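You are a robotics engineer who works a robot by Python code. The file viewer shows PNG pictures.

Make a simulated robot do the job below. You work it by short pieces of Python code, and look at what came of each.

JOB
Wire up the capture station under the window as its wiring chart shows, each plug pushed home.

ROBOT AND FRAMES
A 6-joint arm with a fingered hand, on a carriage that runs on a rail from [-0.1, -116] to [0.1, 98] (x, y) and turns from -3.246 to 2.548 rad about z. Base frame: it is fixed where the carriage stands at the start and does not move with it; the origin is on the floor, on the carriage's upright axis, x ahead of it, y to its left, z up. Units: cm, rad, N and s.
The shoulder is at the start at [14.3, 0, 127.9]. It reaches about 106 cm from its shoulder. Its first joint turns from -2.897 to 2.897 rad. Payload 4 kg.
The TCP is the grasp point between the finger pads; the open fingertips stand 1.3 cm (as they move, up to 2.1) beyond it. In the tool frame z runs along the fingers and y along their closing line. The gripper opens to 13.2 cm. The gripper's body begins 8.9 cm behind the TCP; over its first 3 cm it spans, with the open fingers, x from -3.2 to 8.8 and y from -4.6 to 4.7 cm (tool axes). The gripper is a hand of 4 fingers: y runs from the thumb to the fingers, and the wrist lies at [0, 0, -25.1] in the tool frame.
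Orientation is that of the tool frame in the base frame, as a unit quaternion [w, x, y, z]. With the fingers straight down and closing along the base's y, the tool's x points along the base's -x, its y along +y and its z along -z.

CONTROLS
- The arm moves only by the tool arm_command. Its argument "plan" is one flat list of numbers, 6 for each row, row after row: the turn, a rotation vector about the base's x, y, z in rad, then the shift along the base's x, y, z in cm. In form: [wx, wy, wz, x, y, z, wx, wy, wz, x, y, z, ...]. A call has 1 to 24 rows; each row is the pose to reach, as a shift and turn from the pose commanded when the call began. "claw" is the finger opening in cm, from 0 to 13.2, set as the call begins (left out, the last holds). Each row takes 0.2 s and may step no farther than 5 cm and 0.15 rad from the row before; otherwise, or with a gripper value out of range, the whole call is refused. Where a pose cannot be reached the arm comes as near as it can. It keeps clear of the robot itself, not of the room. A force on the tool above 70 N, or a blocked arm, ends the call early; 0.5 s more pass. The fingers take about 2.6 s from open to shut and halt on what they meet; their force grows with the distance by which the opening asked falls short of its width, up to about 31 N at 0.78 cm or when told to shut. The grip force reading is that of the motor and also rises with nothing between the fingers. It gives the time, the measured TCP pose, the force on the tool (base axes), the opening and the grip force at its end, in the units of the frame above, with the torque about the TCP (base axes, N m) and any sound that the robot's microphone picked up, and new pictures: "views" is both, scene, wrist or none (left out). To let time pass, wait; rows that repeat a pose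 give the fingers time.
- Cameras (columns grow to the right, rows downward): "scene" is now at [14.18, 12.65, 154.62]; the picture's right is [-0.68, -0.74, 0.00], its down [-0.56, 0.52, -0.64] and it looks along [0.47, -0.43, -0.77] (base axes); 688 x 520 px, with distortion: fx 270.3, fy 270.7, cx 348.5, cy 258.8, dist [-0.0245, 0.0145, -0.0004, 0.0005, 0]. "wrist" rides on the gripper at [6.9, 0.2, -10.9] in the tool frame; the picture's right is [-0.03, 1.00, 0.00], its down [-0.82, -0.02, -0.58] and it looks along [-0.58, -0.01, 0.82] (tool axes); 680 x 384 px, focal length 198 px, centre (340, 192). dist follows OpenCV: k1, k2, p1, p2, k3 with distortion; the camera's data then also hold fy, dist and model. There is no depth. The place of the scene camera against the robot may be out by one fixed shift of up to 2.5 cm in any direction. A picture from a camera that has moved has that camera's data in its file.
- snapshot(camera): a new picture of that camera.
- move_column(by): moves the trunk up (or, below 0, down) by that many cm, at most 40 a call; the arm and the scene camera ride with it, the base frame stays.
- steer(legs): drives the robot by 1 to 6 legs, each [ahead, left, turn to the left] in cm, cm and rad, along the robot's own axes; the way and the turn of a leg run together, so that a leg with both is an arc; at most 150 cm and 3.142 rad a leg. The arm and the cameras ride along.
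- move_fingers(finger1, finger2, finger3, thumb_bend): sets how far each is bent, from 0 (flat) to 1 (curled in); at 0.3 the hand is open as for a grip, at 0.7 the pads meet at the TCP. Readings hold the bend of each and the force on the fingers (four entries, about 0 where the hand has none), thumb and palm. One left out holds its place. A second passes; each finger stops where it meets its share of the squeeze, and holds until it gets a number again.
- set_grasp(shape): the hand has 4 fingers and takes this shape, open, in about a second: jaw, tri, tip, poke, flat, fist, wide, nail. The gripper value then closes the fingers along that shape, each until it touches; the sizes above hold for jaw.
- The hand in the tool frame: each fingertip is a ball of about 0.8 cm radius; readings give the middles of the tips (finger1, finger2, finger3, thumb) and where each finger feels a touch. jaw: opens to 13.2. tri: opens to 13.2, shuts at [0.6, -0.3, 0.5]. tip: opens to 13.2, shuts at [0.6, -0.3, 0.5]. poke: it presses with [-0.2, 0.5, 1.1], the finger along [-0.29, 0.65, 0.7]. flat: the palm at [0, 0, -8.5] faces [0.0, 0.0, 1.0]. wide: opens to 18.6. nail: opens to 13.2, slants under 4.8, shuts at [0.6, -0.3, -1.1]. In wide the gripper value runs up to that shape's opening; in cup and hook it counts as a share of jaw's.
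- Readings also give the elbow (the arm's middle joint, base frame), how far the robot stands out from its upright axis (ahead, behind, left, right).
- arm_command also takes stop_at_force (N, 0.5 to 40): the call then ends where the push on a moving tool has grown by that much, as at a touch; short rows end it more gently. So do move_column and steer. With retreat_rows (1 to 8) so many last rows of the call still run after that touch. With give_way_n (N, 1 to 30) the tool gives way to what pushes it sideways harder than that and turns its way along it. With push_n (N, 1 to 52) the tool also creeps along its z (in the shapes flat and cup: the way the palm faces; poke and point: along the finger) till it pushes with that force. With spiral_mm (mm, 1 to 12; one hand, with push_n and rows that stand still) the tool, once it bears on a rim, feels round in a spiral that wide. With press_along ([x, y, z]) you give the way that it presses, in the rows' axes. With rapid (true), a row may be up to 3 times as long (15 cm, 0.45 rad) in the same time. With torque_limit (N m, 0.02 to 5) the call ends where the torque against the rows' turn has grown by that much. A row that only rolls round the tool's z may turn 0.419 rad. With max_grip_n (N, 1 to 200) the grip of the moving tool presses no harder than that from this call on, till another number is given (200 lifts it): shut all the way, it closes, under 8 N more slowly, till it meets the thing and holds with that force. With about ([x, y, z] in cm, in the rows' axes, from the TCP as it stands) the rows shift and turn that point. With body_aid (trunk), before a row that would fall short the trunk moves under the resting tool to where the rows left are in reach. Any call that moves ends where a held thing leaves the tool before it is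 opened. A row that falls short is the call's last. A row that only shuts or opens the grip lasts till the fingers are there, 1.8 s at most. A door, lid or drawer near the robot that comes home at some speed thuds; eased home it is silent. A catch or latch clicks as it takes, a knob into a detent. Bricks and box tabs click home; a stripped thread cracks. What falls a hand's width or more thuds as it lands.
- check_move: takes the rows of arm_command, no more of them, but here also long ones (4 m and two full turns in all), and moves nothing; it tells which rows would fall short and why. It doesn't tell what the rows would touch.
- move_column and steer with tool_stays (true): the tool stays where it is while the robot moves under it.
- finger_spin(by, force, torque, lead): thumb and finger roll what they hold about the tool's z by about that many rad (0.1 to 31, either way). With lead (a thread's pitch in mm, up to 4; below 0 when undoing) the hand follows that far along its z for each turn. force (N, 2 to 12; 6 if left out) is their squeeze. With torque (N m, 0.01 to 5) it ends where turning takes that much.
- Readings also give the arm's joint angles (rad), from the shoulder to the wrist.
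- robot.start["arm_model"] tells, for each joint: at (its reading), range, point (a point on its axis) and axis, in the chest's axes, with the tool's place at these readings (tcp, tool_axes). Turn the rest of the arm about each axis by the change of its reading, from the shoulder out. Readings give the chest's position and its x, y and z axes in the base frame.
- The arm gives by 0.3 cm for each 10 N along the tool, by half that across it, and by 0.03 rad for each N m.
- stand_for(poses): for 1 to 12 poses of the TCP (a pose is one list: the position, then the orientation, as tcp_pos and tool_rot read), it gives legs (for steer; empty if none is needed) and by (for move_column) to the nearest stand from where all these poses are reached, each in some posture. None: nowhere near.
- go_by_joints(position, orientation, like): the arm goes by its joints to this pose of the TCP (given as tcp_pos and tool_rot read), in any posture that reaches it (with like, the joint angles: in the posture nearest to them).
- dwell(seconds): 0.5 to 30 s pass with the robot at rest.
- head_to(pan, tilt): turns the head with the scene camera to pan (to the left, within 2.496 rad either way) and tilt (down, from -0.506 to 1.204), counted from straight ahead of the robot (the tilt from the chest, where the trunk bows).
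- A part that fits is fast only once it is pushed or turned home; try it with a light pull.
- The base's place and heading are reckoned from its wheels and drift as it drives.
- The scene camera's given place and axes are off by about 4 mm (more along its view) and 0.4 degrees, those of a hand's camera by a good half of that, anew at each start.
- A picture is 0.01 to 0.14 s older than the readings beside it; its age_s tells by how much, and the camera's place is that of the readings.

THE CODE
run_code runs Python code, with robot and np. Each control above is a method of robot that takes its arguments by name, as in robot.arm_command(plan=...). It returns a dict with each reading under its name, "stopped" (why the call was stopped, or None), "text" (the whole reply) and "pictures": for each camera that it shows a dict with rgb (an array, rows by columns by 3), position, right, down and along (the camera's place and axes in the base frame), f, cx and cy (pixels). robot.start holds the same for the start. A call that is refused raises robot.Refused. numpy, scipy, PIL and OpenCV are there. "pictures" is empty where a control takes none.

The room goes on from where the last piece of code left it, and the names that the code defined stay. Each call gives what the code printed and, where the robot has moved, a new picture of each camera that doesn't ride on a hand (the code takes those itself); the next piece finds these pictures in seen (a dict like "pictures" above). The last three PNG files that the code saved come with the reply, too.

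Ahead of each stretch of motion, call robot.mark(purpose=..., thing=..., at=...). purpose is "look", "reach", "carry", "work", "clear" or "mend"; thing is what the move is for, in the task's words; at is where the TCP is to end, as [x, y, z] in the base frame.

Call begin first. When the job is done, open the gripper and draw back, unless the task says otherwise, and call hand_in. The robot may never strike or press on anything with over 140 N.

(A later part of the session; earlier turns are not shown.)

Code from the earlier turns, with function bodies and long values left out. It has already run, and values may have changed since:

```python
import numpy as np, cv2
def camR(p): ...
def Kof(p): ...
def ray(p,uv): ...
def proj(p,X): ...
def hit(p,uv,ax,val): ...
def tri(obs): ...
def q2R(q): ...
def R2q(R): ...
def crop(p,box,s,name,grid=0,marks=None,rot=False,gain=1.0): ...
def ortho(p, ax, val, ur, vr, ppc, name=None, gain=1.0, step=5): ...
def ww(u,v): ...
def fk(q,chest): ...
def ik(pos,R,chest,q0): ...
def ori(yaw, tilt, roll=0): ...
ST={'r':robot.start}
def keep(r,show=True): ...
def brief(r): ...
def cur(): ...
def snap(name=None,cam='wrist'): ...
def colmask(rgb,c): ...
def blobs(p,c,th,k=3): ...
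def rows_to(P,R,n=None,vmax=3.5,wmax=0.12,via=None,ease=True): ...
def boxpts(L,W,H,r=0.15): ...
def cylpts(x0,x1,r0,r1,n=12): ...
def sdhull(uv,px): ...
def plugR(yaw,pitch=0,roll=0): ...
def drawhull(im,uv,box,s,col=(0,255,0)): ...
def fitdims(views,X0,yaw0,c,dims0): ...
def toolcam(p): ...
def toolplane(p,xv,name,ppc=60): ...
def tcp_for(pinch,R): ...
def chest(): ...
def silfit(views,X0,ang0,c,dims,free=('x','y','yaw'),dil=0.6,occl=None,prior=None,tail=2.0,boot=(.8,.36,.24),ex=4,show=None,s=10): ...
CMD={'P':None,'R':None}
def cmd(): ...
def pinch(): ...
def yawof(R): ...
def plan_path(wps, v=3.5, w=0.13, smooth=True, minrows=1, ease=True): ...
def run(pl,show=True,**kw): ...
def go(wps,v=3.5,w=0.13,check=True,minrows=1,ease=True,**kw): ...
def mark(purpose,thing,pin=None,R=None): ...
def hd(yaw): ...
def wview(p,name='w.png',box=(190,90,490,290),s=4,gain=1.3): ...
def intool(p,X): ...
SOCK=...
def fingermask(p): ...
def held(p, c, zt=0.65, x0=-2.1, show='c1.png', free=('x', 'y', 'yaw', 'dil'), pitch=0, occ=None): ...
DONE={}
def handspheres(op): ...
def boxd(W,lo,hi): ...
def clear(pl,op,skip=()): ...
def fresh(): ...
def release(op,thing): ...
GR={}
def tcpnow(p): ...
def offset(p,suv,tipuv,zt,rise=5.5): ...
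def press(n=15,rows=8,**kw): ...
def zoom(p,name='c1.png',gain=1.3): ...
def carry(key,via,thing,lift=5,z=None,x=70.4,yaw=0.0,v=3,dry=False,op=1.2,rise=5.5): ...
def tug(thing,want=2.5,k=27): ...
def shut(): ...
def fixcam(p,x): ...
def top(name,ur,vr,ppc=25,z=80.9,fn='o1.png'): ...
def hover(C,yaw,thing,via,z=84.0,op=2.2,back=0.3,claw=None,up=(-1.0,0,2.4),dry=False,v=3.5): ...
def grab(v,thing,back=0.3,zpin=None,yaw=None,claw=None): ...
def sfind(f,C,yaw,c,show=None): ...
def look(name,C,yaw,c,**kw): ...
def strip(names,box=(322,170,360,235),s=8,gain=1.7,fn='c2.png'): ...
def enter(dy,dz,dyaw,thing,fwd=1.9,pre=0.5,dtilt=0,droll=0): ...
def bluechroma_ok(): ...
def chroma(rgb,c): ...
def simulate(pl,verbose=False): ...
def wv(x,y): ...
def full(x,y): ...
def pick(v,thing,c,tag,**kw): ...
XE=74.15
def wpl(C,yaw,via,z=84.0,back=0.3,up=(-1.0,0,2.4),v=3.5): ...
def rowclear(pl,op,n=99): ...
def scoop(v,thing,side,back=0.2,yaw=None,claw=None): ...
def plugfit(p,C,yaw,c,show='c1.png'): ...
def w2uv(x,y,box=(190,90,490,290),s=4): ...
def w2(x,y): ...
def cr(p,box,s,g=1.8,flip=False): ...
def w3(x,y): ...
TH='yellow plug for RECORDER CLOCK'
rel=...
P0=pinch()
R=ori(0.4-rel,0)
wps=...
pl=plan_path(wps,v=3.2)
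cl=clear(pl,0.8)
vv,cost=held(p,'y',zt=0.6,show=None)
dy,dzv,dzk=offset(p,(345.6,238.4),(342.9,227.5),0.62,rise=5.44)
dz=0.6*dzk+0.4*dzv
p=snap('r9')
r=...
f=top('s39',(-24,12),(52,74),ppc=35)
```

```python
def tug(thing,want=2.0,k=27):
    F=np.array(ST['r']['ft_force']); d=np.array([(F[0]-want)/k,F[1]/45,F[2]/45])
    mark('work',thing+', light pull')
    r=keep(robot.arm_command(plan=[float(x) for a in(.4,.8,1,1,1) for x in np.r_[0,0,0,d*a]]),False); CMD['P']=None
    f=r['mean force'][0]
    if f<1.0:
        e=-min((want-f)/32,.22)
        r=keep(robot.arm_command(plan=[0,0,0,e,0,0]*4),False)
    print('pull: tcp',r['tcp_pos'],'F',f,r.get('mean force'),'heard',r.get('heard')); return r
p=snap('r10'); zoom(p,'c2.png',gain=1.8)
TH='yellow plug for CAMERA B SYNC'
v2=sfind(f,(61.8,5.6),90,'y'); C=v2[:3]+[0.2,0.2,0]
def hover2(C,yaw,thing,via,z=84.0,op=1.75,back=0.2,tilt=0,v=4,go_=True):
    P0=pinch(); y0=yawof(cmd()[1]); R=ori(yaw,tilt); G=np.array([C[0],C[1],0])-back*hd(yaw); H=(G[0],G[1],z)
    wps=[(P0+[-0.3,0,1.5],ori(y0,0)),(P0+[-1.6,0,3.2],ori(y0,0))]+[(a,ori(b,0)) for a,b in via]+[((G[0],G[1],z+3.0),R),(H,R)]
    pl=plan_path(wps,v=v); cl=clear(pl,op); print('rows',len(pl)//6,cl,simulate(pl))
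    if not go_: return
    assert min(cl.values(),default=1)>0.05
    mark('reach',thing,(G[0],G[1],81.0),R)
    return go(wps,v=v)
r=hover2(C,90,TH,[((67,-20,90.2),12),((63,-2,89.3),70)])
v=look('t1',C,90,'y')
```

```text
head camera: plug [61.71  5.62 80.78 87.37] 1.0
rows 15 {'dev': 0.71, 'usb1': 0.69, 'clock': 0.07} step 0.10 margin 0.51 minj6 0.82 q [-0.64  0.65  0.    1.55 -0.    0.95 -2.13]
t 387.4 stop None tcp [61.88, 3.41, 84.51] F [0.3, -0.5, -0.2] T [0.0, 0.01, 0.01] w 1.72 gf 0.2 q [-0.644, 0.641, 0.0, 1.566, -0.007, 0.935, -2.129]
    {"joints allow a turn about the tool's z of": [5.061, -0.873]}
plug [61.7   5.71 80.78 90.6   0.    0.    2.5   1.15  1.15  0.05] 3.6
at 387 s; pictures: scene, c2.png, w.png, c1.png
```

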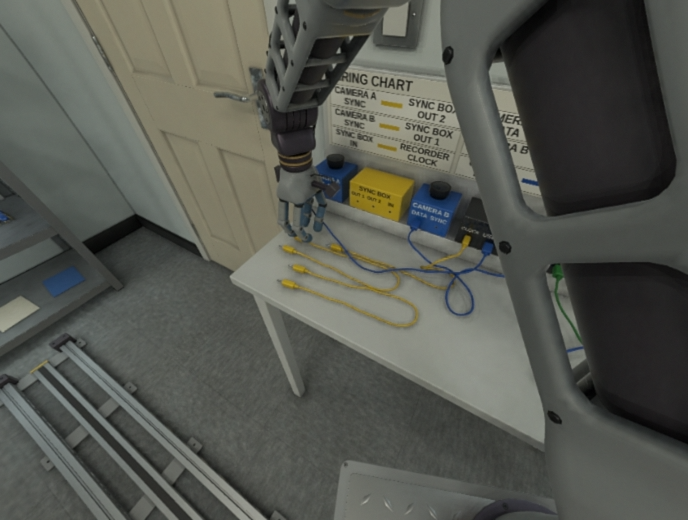

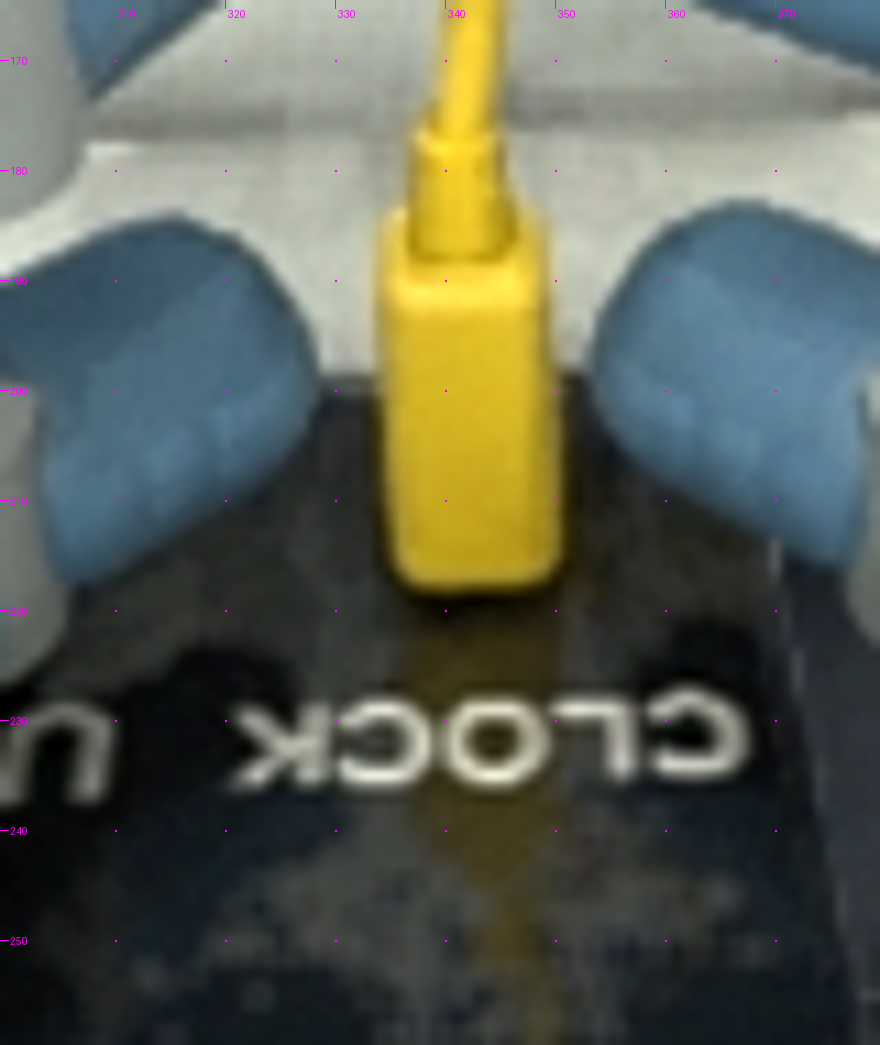

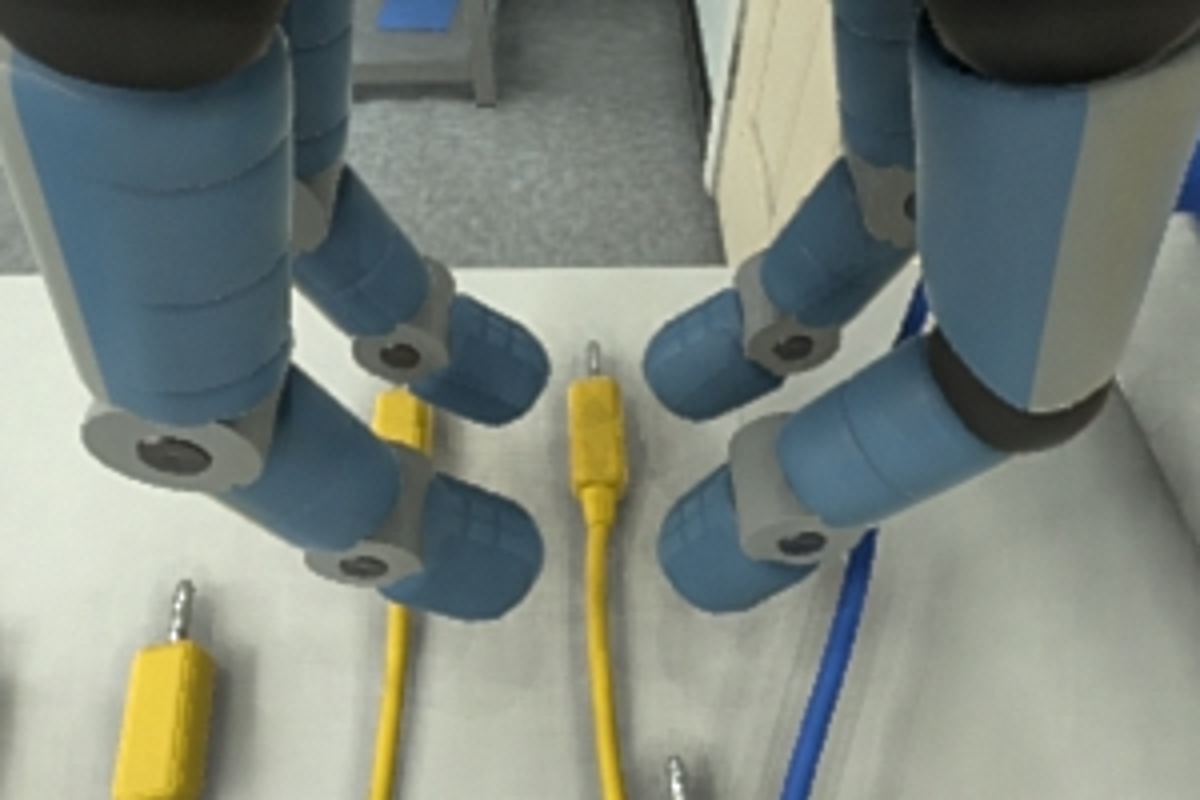

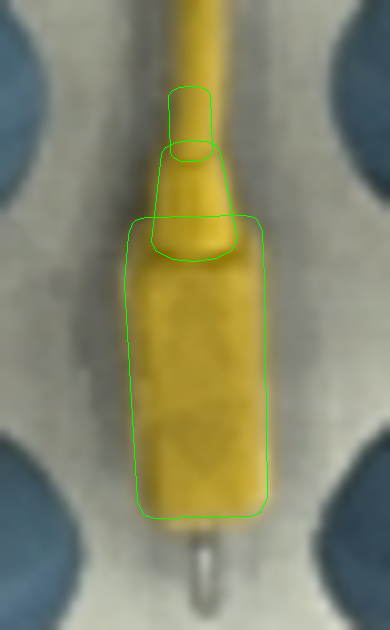

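```python
def ypick(v,TH,tag,**kw):
    r=grab(v,TH,back=0.25,**kw); fresh(); p=snap(tag+'a'); vv,cost=held(p,'y',zt=cmd()[0][2]-80.87,show=None); xt=intool(p,vv[:3]); print(vv.round(2),xt.round(2),cost)
    rel=None
    if abs(r['tcp_pos'][2]-81.5)<0.2 and -2.35<xt[0]<-1.8:
        r=shut(); p=snap(tag+'b'); vv,cost=held(p,'y',zt=GR['z']-80.87,show=None); rel=vv[3]-yawof(p['R']); print('held',vv.round(2),intool(p,vv[:3]).round(2),'rel yaw',round(rel,1),cost); zoom(p,'c2.png')
    else: wview(p)
    return rel
rel=ypick(v,TH,'t2')
```

```text
down: tcp [61.73, 3.79, 81.57] F [-0.6, -0.1, 0.1] stop True [None, None, None, [2.12, -1.77, 1.39]]
[61.75  5.37 80.81 90.63  0.    0.    2.5   1.15  1.15  0.03] [-1.54 -0.21  0.63] 5.840926268716564
at 390 s; pictures: scene, w.png
```

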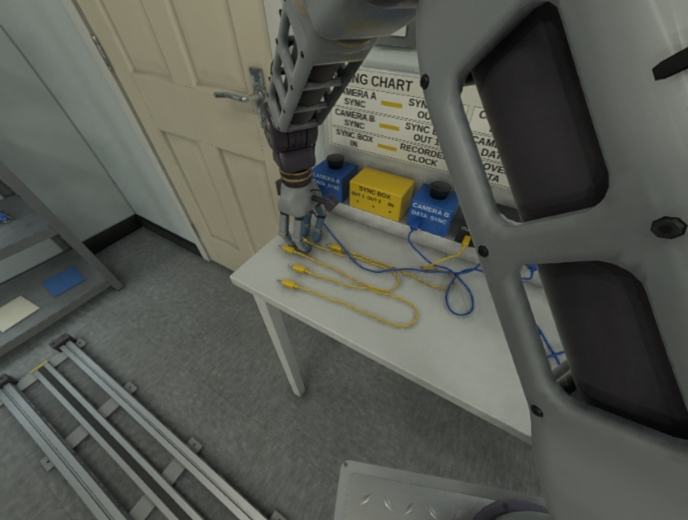

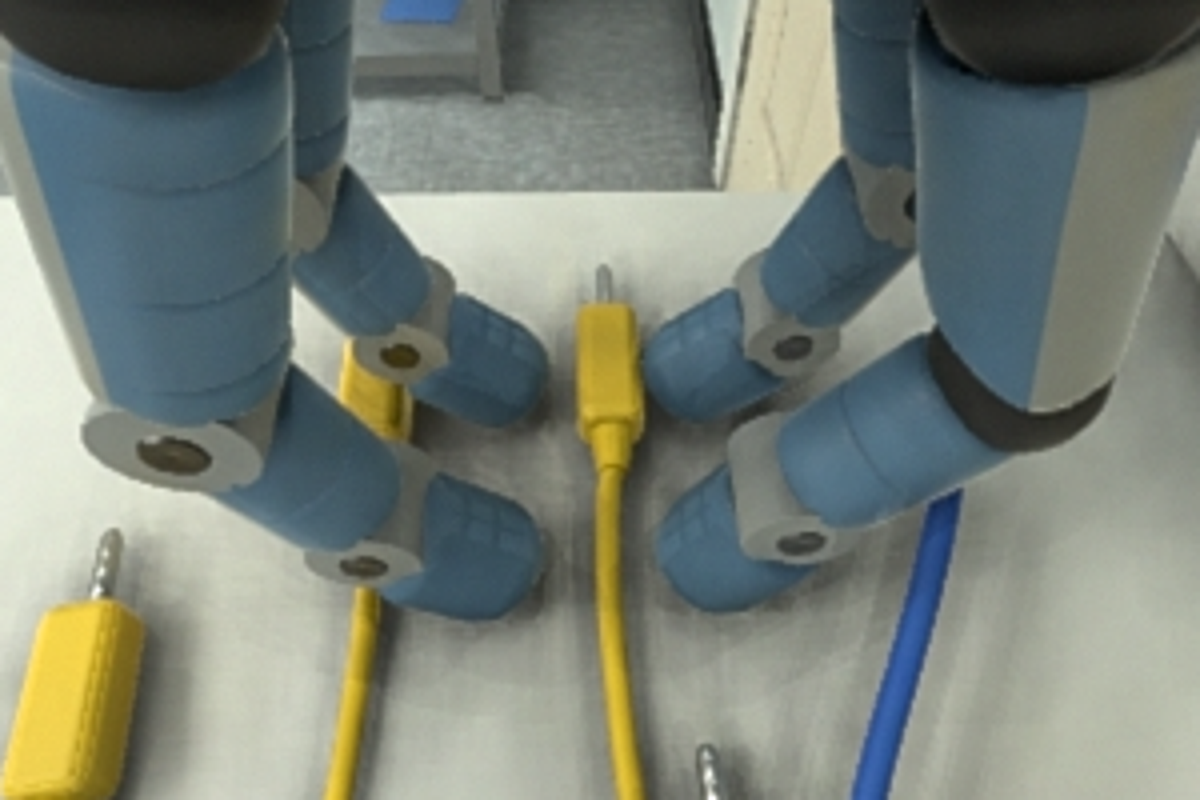

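```python
def adjust_shut(tag,c='y'):
    p=snap(tag+'x'); vv,cost=held(p,c,zt=cmd()[0][2]-80.87,show=None); xt=intool(p,vv[:3]); P0=pinch(); R=cmd()[1]; y=yawof(R)
    d=2.0+xt[0]; lat=xt[1]*hd(y+90)
    if abs(d)>0.15:
        r=run(plan_path([(P0+lat+[0,0,0.04]-0.2*d*hd(y),R),(P0+lat-d*hd(y),R)],v=0.3,ease=False,smooth=False),show=False); print(r['tcp_pos'],r['ft_force'])
    r=shut(); p=snap(tag+'b'); vv,cost=held(p,c,zt=GR['z']-80.87,show=None); rel=vv[3]-yawof(p['R']); print('held',vv.round(2),intool(p,vv[:3]).round(2),'rel yaw',round(rel,1),cost); zoom(p,'c2.png'); return rel
rel=adjust_shut('t3')
```

```text
[61.81, 3.4, 81.41] [-0.3, -0.3, 0.2]
shut: tcp [61.76  3.29 81.61] F [0.5, -0.2, -0.8] forces [0.0, 27.6, 27.8, 0.1, 0.1, 0.0] touch [None, [-1.81, 0.45, 0.43], [-1.83, -0.69, 0.4], None] tips [[-1.75, 0.89, 0.47], [-1.75, -1.21, 0.34]]
held [61.82  5.48 80.92 90.08  0.    0.    2.5   1.15  1.15  0.24] [-2.23 -0.1   0.75] rel yaw -0.5 9.04059735695617
at 393 s; pictures: scene, c2.png
```

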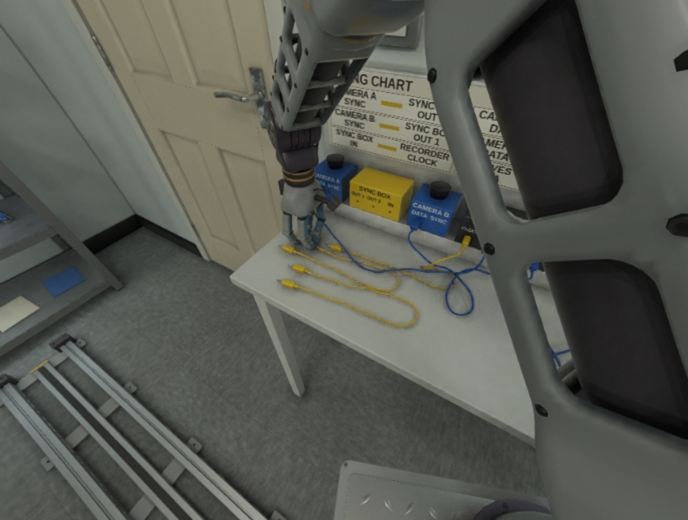

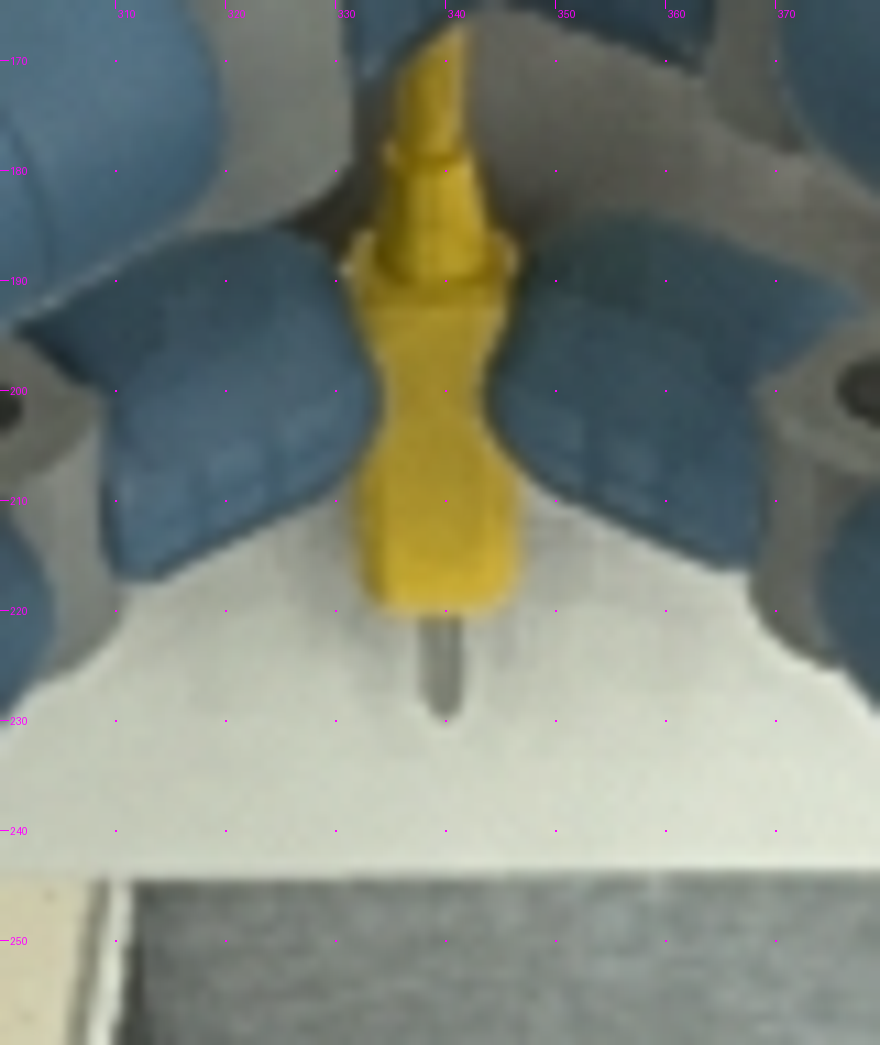

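```python
GR['z']=81.5; SOCK['Bdata']=-17.8; SOCK['Bsync']=-21.8
P0=pinch(); R=ori(0.4-rel,0)
wps=[(P0+[-0.2,-0.3,3.0],ori(90,0)),((59.3,-3,87.3),ori(72,0)),((60.5,-14,88.3),ori(32,0)),((66,-21,88.0),R),((69.9,-21.7,86.4),R)]
pl=plan_path(wps,v=3.2); cl=clear(pl,0.8); print(len(pl)//6,cl,simulate(pl)); assert min(cl.values(),default=1)>0.1
mark('carry',TH,(72.7,-21.8,86.3),R)
r=go(wps,v=3.2); fresh(); print(pinch(),r['finger forces'])
p=snap('t4'); zoom(p,'c1.png',gain=1.4); wview(p,box=(100,40,580,384),s=2); f=top('s40',(-40,12),(45,76),ppc=25)
vv,cost=held(p,'y',zt=0.6,show=None); print('held',vv.round(2),intool(p,vv[:3]).round(2),'rel yaw',round(vv[3]-yawof(p['R']),1),cost)
```

```text
15 {'Bdata': 0.67} step 0.11 margin 0.48 minj6 0.79 q [-0.23  0.34  0.    2.02 -0.    0.79 -0.98]
t 396.1 stop None tcp [67.93, -21.86, 86.88] F [0.6, -0.3, -0.1] T [0.02, -0.01, -0.01] w 0.01 gf 31.3 q [-0.23, 0.333, 0.0, 2.026, 0.003, 0.787, -0.993]
    {'touch': [None, [-1.79, 0.41, 0.39], [-1.8, -0.7, 0.38], None], "joints allow a turn about the tool's z of": [4.014, -1.92]}
[ 69.75949065 -21.82955509  86.28836653] [0.0, 27.7, 28.0, 0.0, 0.1, 0.0]
held [ 70.17 -21.92  86.31   1.05   0.     0.     2.5    1.15   1.15  -0.33] [-2.24 -0.09  0.6 ] rel yaw -0.1 3.7095660300246167
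at 396 s; pictures: scene, c1.png, w.png, o1.png
```

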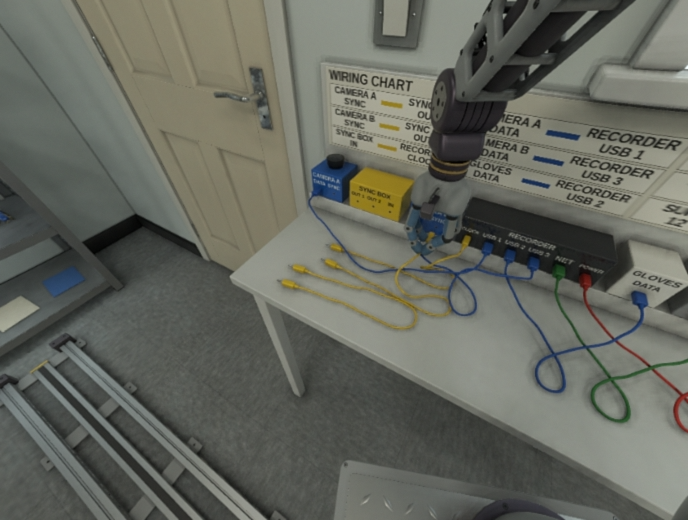

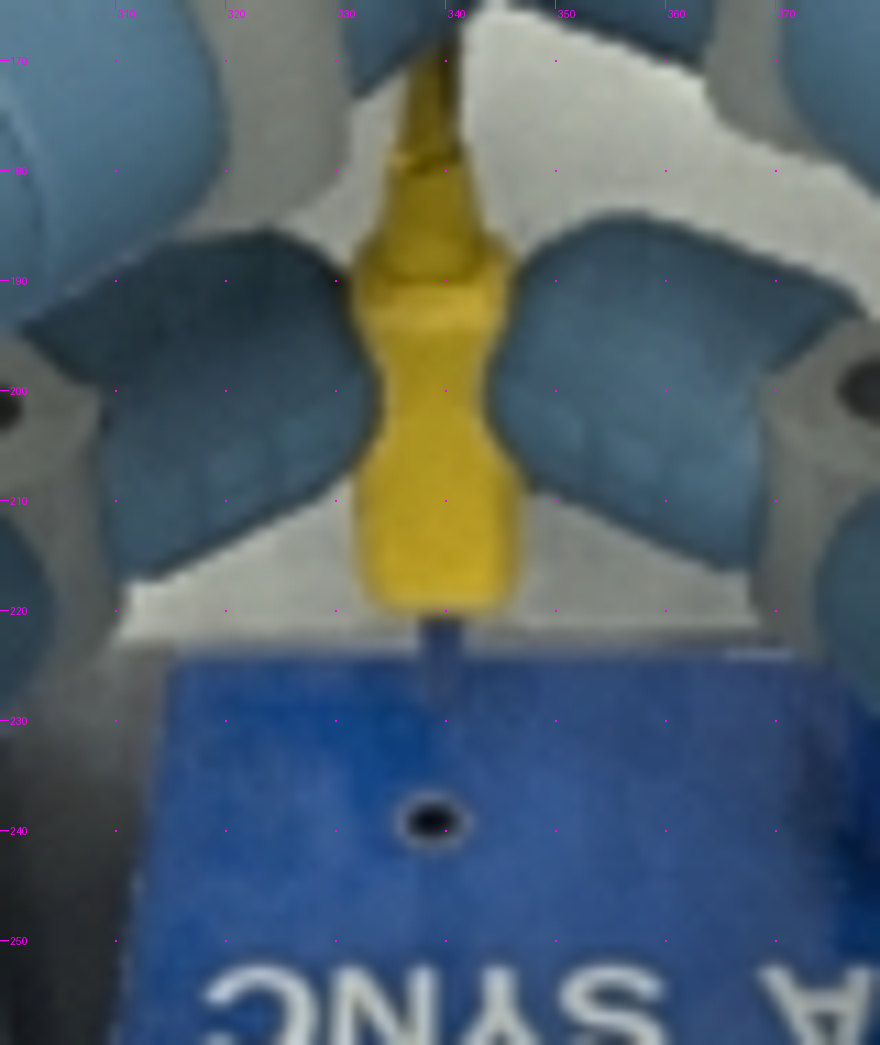

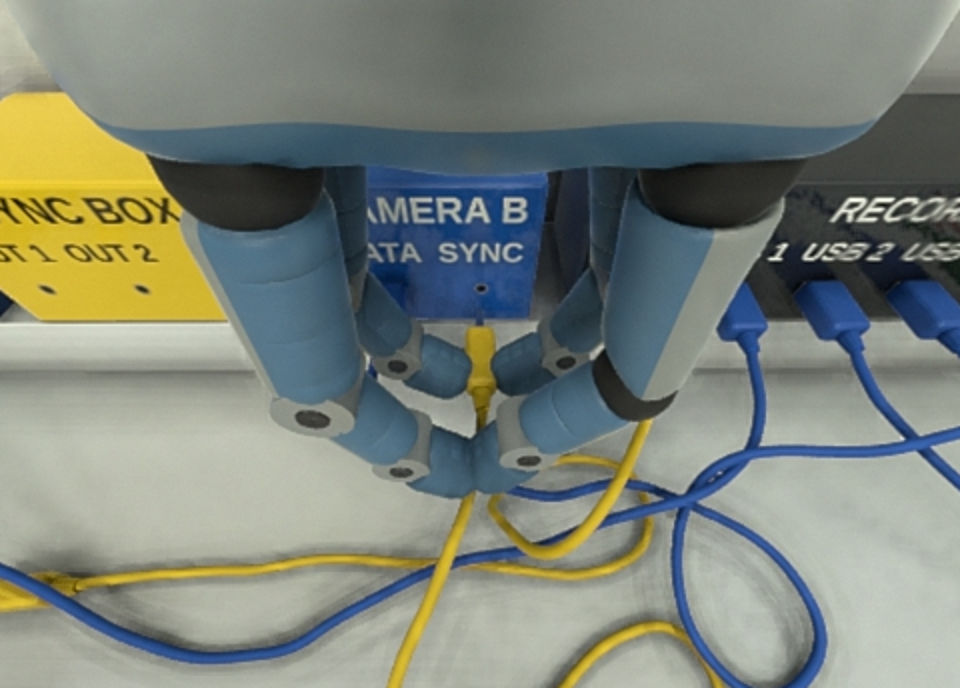

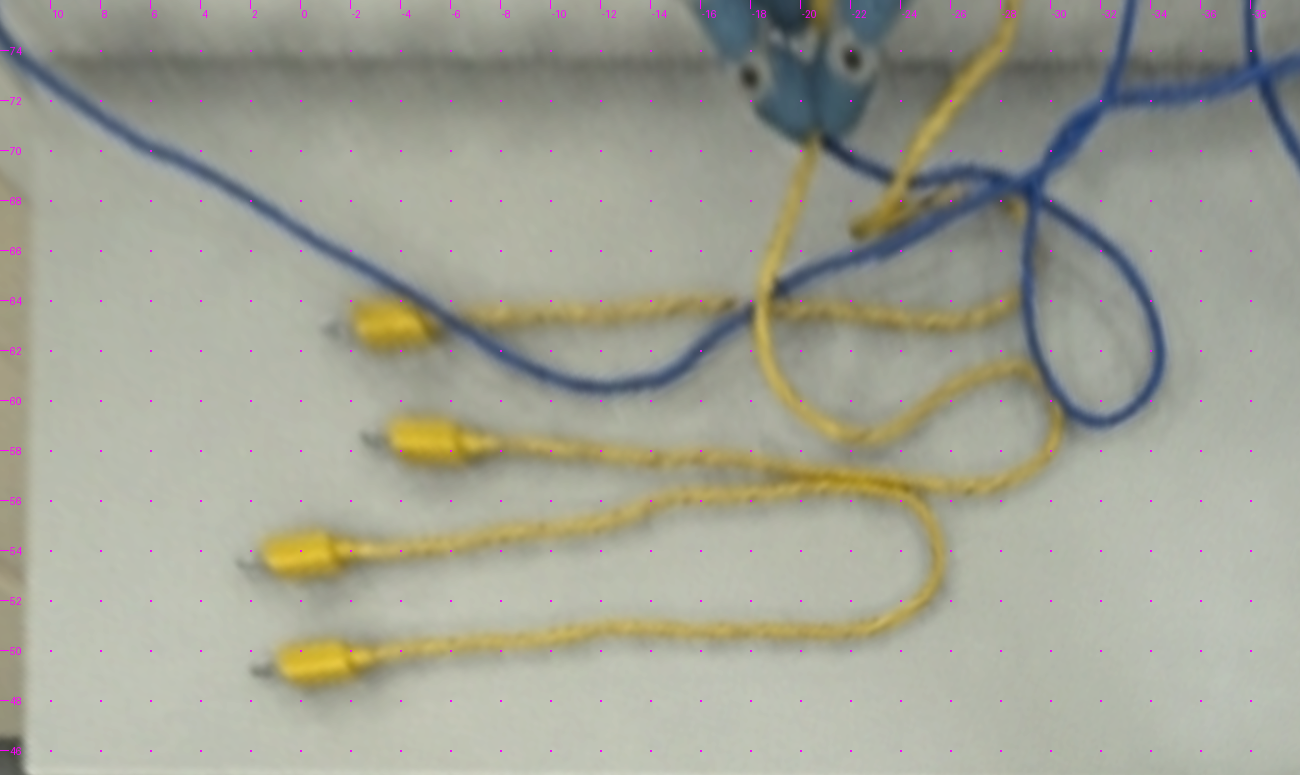

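```python
dy,dzv,dzk=offset(p,(338.7,239.1),(339.8,229.2),0.62,rise=5.44)
def w2(x,y): return (580-x/2,384-y/2)
print('out1',hit(p,w2(47,290),0,XE),'out2',hit(p,w2(143,290),0,XE))
dz=0.6*dzk+0.4*dzv
r=enter(dy,max(dz,-0.1)+0.05,-0.4,'yellow plug into CAMERA B SYNC',fwd=1.95,pre=0.7)
p=snap('t5'); zoom(p,'c1.png',gain=1.6); print(tcpnow(p))
```

```text
socket [ 74.15 -21.99  86.26] tip [ 72.87 -21.89  86.34] dy -0.1 dz vis -0.08 dz kin 0.04
out1 [74.15       -3.42066064 86.31006832] out2 [74.15       -7.49251739 86.29624838]
enter: tcp [69.82, -21.75, 86.74] F [-2.8, -0.5, 0.0] stop False None
[ 69.78791211 -21.81338883  86.77951965]
at 398 s; pictures: scene, c1.png
```

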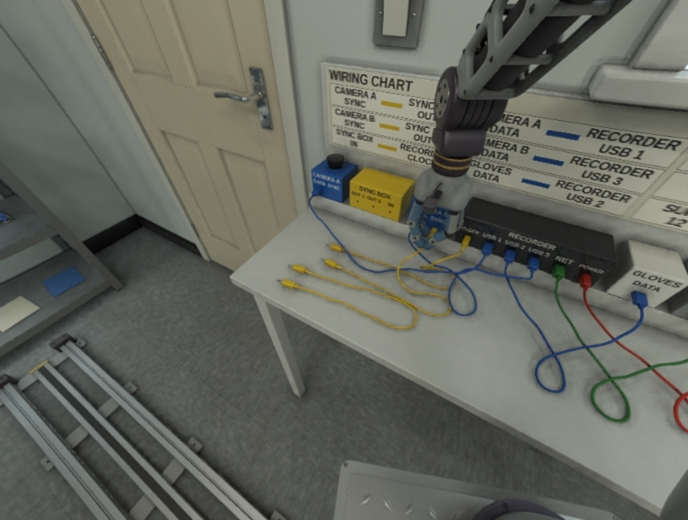

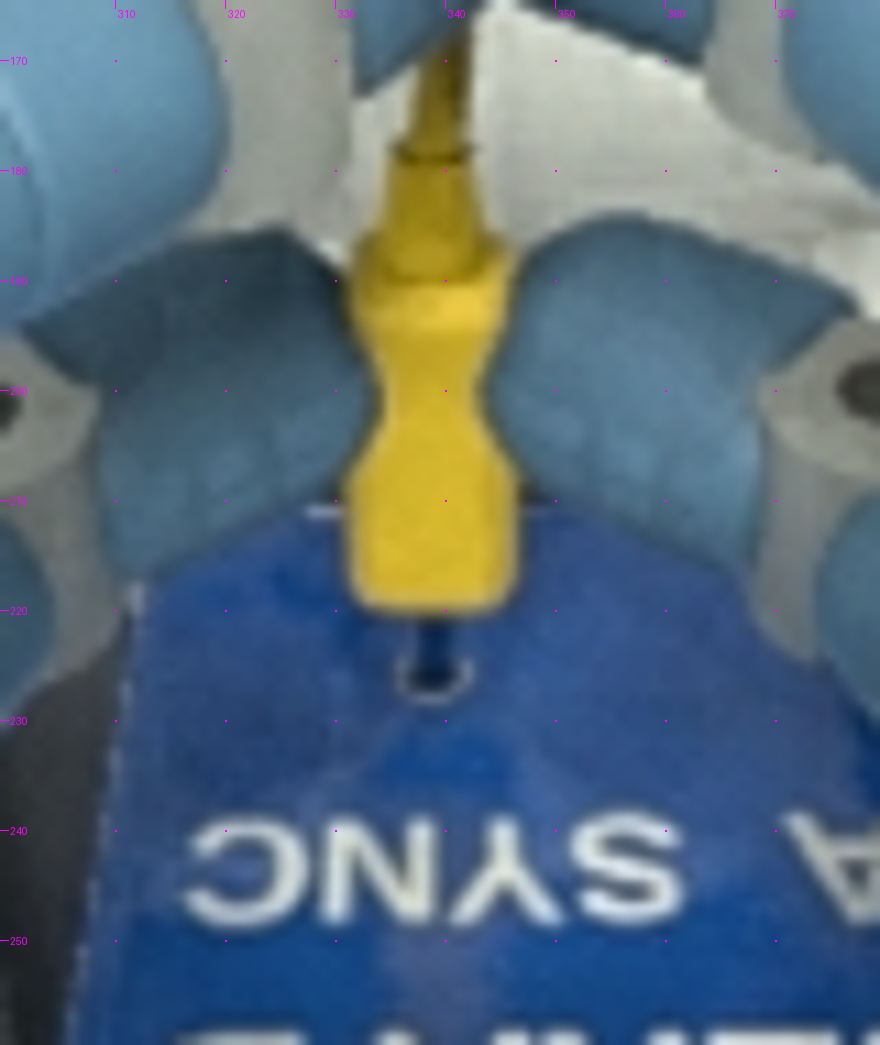

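```python
r=press(n=15,rows=10); print(r.get('touch'))
p=snap('t6'); zoom(p,'c1.png',gain=1.6)
if r.get('heard') and 'snap' in str(r.get('heard')):
    tug('yellow plug in CAMERA B SYNC'); DONE['Bsync']=1
    r=release(1.7,'yellow plug in CAMERA B SYNC'); fresh(); print(ST['r']['finger forces'])
p=snap('t7'); zoom(p,'c2.png',gain=1.6)
f=top('s41',(-24,12),(48,74),ppc=35)
print(sfind(f,(63.1,-3.4),95,'y'),sfind(f,(58.4,-5),88,'y'))
```

```text
press: tcp [70.75, -21.83, 86.81] F [-7.9, -1.8, 1.0] stop None heard snap [0.1, 28.2, 29.8, 0.0, 0.1, 0.0]
[None, [-1.78, 0.39, 0.34], [-1.92, -0.84, 0.37], None]
pull: tcp [70.62, -21.72, 86.92] F -0.1 [0.7, -2.8, -0.65] heard None
released 1.8 [0.8, 0.3, 0.0] None
[0.1, 0.1, 0.1, 0.1, 0.0, 0.1]
head camera: plug [63.09 -3.55 80.78 82.78] 2.6
head camera: plug [58.45 -5.18 80.78 86.35] 1.5
[63.09398174 -3.55149067 80.775      82.78199135  0.          0.          2.5         1.15        1.15        0.3       ] [58.44568913 -5.17884027 80.775      86.353192    0.          0.          2.5         1.15        1.15        0.3       ]
at 405 s; pictures: scene, c1.png, c2.png, o1.png
```

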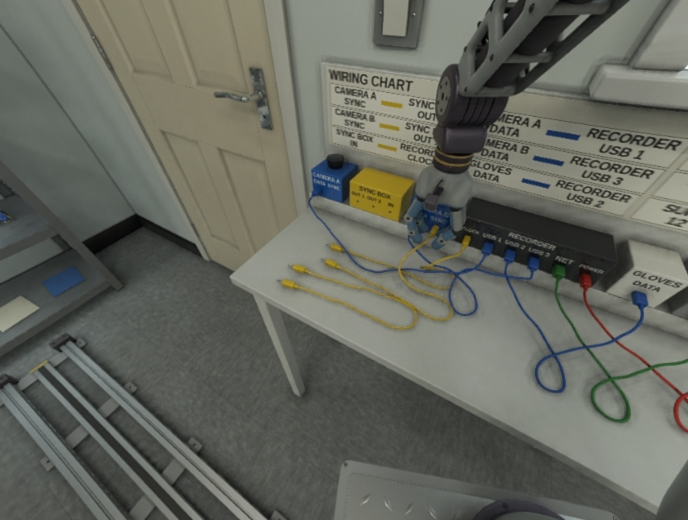

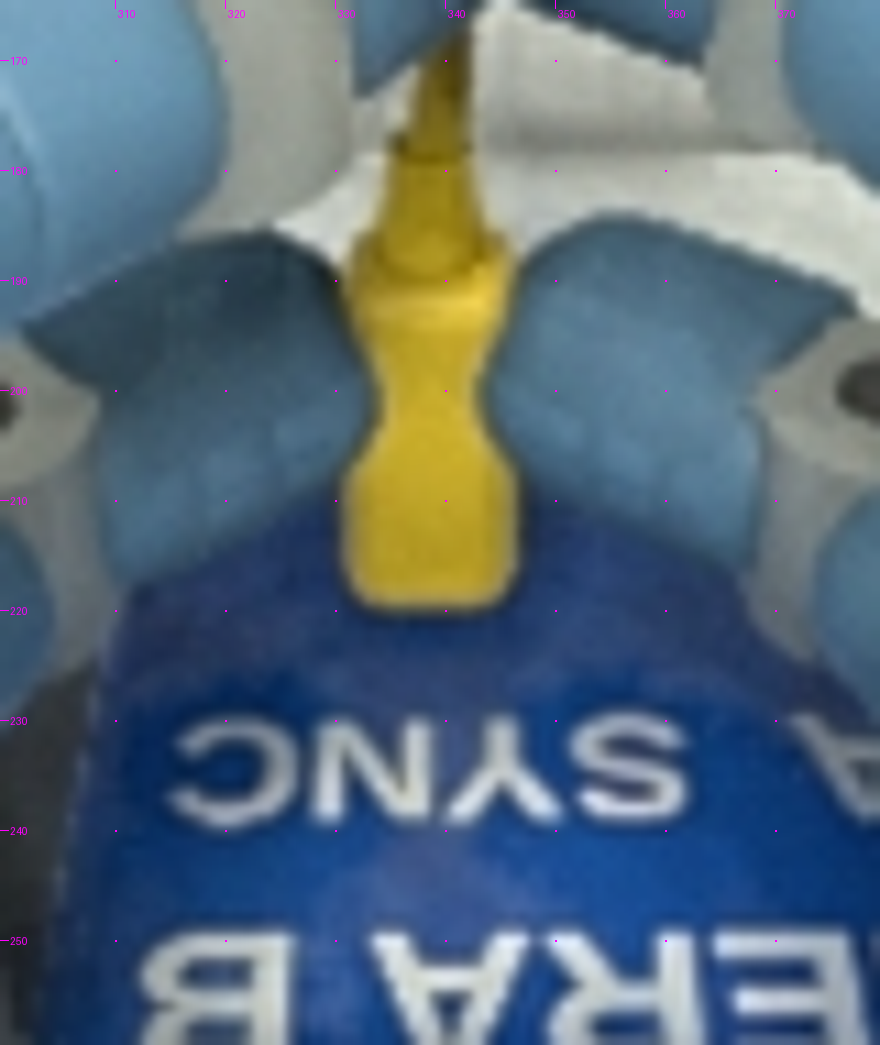

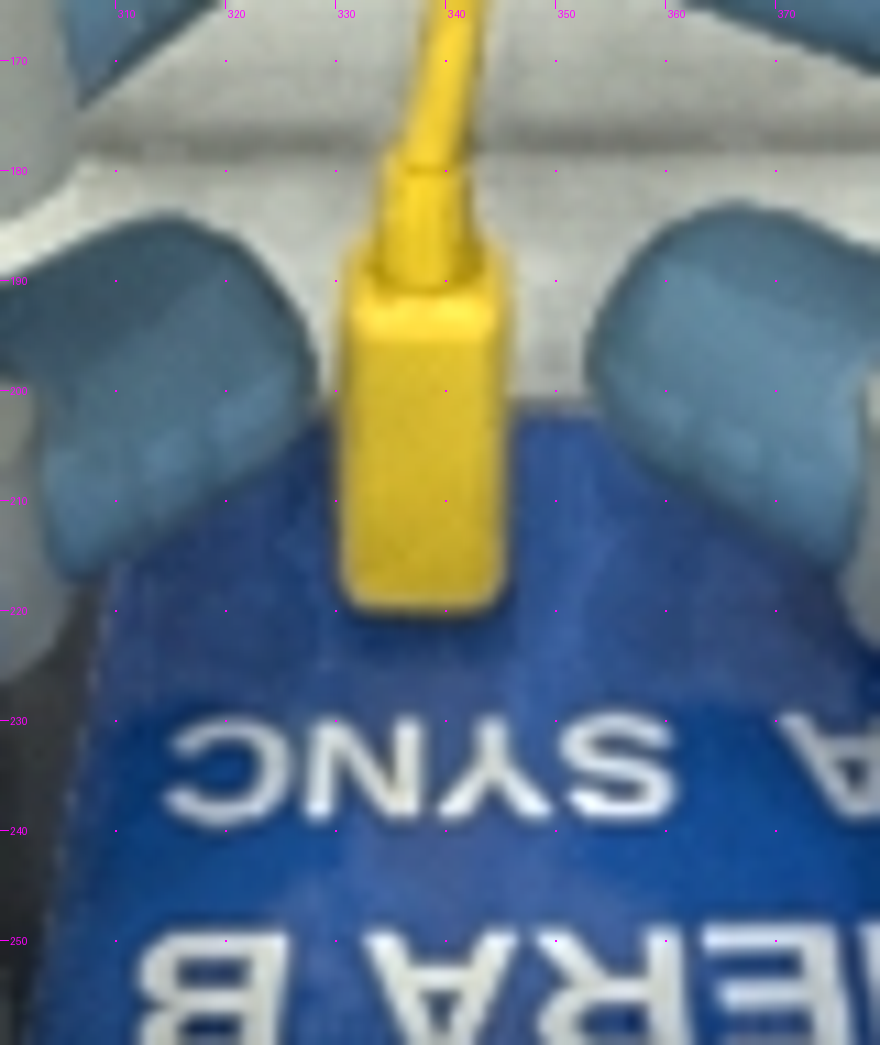

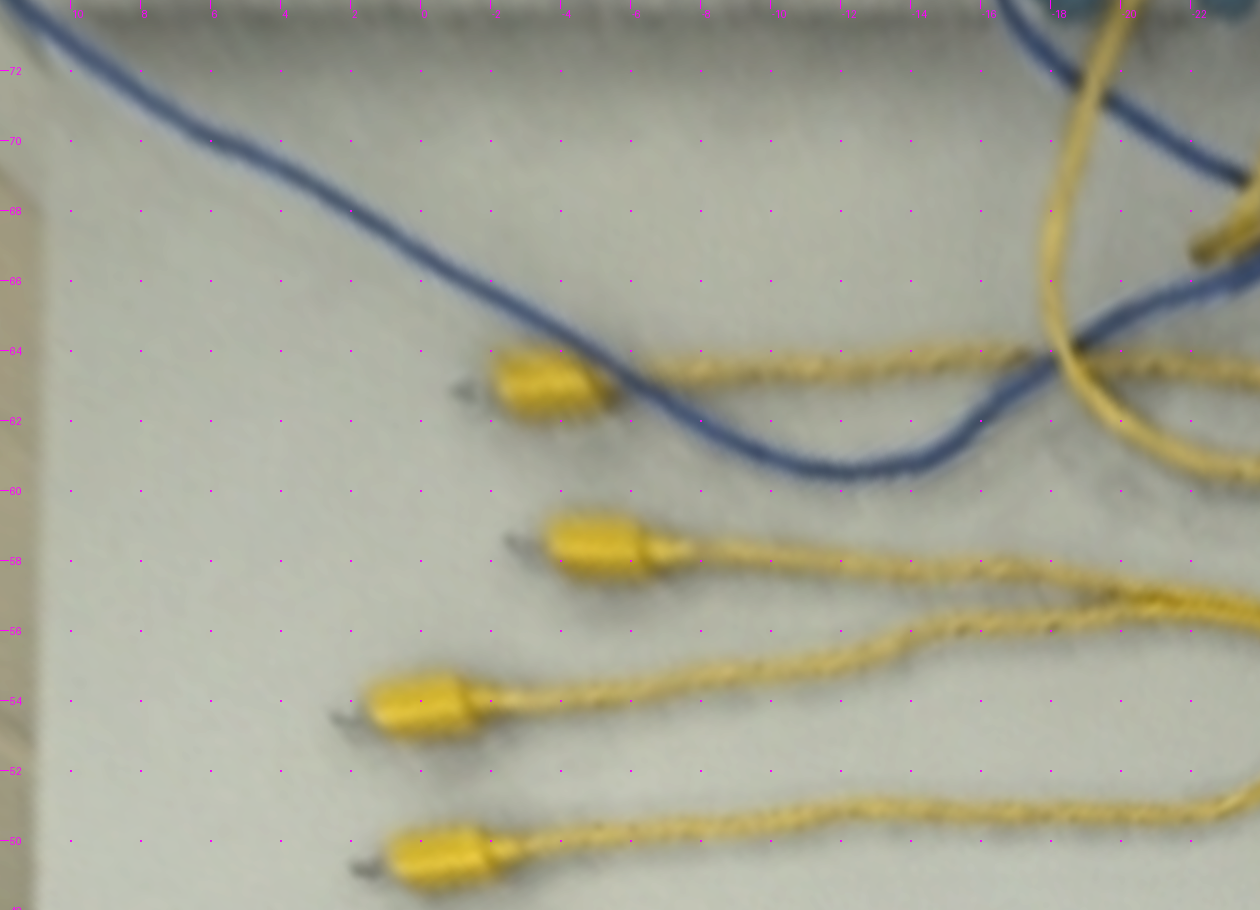

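```python
TH='yellow plug for SYNC BOX IN'
P0=pinch(); y0=yawof(cmd()[1]); R=ori(0,-16)
wps=[(P0+[-0.3,0,1.5],ori(y0,0)),(P0+[-1.6,0,3.2],ori(y0,0)),((66,-14,89.3),ori(0,-6)),((63.1,-10.6,86.3),R),((62.9,-10.3,84.0),R)]
pl=plan_path(wps,v=3); cl=clear(pl,1.75); print(len(pl)//6,cl,simulate(pl)); assert min(cl.values(),default=1)>0.0
mark('reach',TH+', slide it from under the blue cord',(62.9,-10.3,81.0),R)
r=go(wps,v=3); fresh(); p=snap('u1'); ortho(p,2,80.5,(-18,2),(56,71),55,'o2.png',gain=1.3,step=1)
```

```text
8 {'dev': 0.92, 'Bdata': 0.33, 'Bsync': -0.09} step 0.06 margin 0.61 minj6 0.84 q [-0.41  0.52  0.    1.81  0.23  1.03 -0.93]
Traceback (most recent call last):
  File "code164", line 4, in <module>
    pl=plan_path(wps,v=3); cl=clear(pl,1.75); print(len(pl)//6,cl,simulate(pl)); assert min(cl.values(),default=1)>0.0
                                                                                        ^^^^^^^^^^^^^^^^^^^^^^^^^^^^^^
AssertionError
at 405 s; pictures: none, as the robot has not moved
```

```python
wps=[(P0+[-0.15,-0.1,1.7],ori(y0,0)),(P0+[-1.2,-0.1,3.4],ori(y0,0)),((66,-14,89.3),ori(0,-6)),((63.1,-10.6,86.3),R),((62.9,-10.3,84.0),R)]
pl=plan_path(wps,v=2.6); cl=clear(pl,1.8); print(len(pl)//6,cl,simulate(pl),np.round(np.reshape(pl,(-1,6))[:3,3:],2)); assert min(cl.values(),default=1)>-0.05
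mark('reach',TH+', slide it from under the blue cord',(62.9,-10.3,81.0),R)
r=go(wps,v=2.6); fresh(); p=snap('u1'); ortho(p,2,80.5,(-18,2),(56,71),55,'o2.png',gain=1.3,step=1)
```

```text
9 {'dev': 0.82, 'Bdata': 0.31, 'Bsync': -0.05} step 0.06 margin 0.62 minj6 0.84 q [-0.41  0.52  0.    1.81  0.23  1.03 -0.93] [[-0.14 -0.07  1.23]
 [-1.36  0.45  3.04]
 [-2.83  2.42  3.28]]
Traceback (most recent call last):
  File "code165", line 2, in <module>
    pl=plan_path(wps,v=2.6); cl=clear(pl,1.8); print(len(pl)//6,cl,simulate(pl),np.round(np.reshape(pl,(-1,6))[:3,3:],2)); assert min(cl.values(),default=1)>-0.05
                                                                                                                                  ^^^^^^^^^^^^^^^^^^^^^^^^^^^^^^^^
AssertionError
at 405 s; pictures: none, as the robot has not moved
```

```python
mark('reach',TH+', slide it from under the blue cord',(62.9,-10.3,81.0),R)
r=go(wps,v=2.6); fresh(); p=snap('u1'); ortho(p,2,80.5,(-18,2),(56,71),55,'o2.png',gain=1.3,step=1)
```

```text
t 407.3 stop None tcp [61.42, -10.29, 85.02] F [-0.7, 0.4, -0.4] T [0.02, -0.03, 0.01] w 1.84 gf 0.2 q [-0.405, 0.515, 0.0, 1.815, 0.225, 1.025, -0.937]
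    {"joints allow a turn about the tool's z of": [3.84, -1.92]}
at 407 s; pictures: scene, o2.png
```

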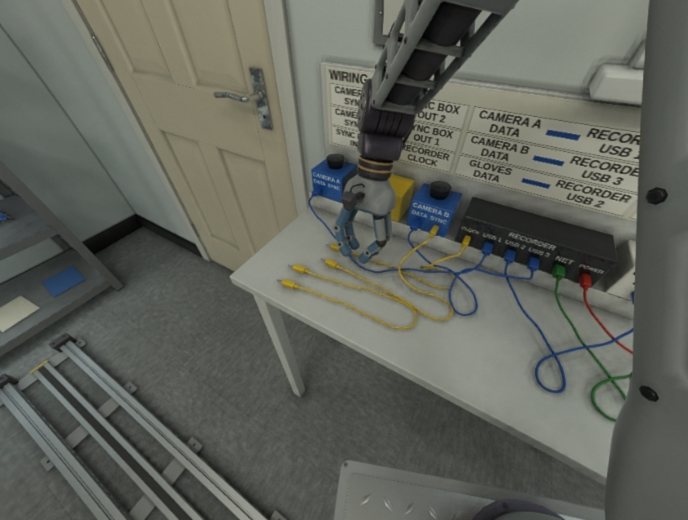

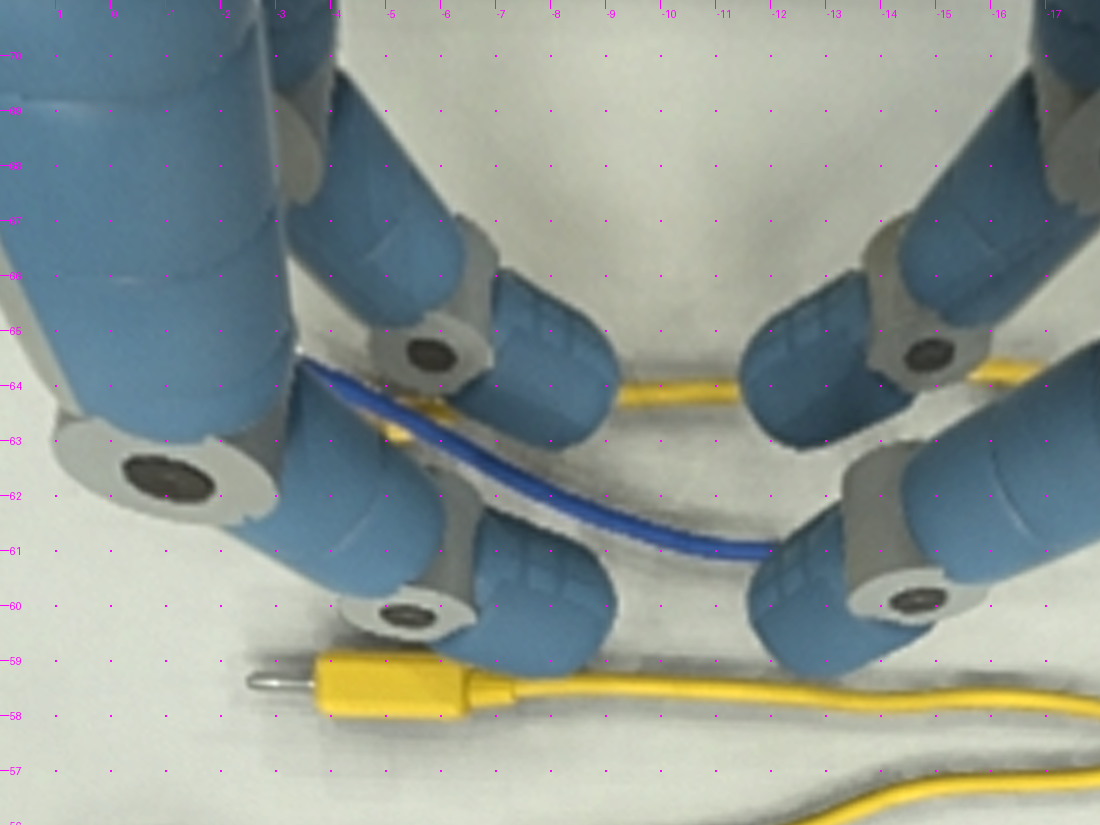

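```python
R=ori(0,-16)
pl=plan_path([((62.6,-10.0,82.3),R),((62.65,-9.9,81.6),R),((62.65,-9.9,80.98),R)],v=0.7,smooth=False,ease=False)
r=run(pl,claw=0.1,stop_at_force=3,show=False); fresh(); print(r['ft_force'],bool(r['stopped']),r.get('touch'),pinch())
z=max(pinch()[2],80.95)
if z<81.2:
    wps=[((64.2,-8.4,z),R),((65.8,-7.1,z),R),((67.3,-6.9,z),R)]
    pl=plan_path(wps,v=0.5,smooth=False,ease=False); print(clear(pl,0.1))
    mark('work',TH+', slide it from under the blue cord',(67.3,-6.9,z),R)
    r=run(pl,stop_at_force=5,show=False); fresh(); print(r['ft_force'],r['stopped'],r.get('touch'),pinch())
p=snap('u3'); wview(p); ortho(p,2,80.7,(-14,6),(57,74),50,'o2.png',gain=1.3,step=1); f=top('s42',(-24,12),(48,74),ppc=30)
```

```text
[0.0, -0.9, 0.2] False None [ 62.54857299 -10.01474634  80.90255291]
{}
[-0.2, -0.2, -0.2] None None [67.44658518 -6.85181467 80.95199396]
at 412 s; pictures: scene, w.png, o2.png, o1.png
```

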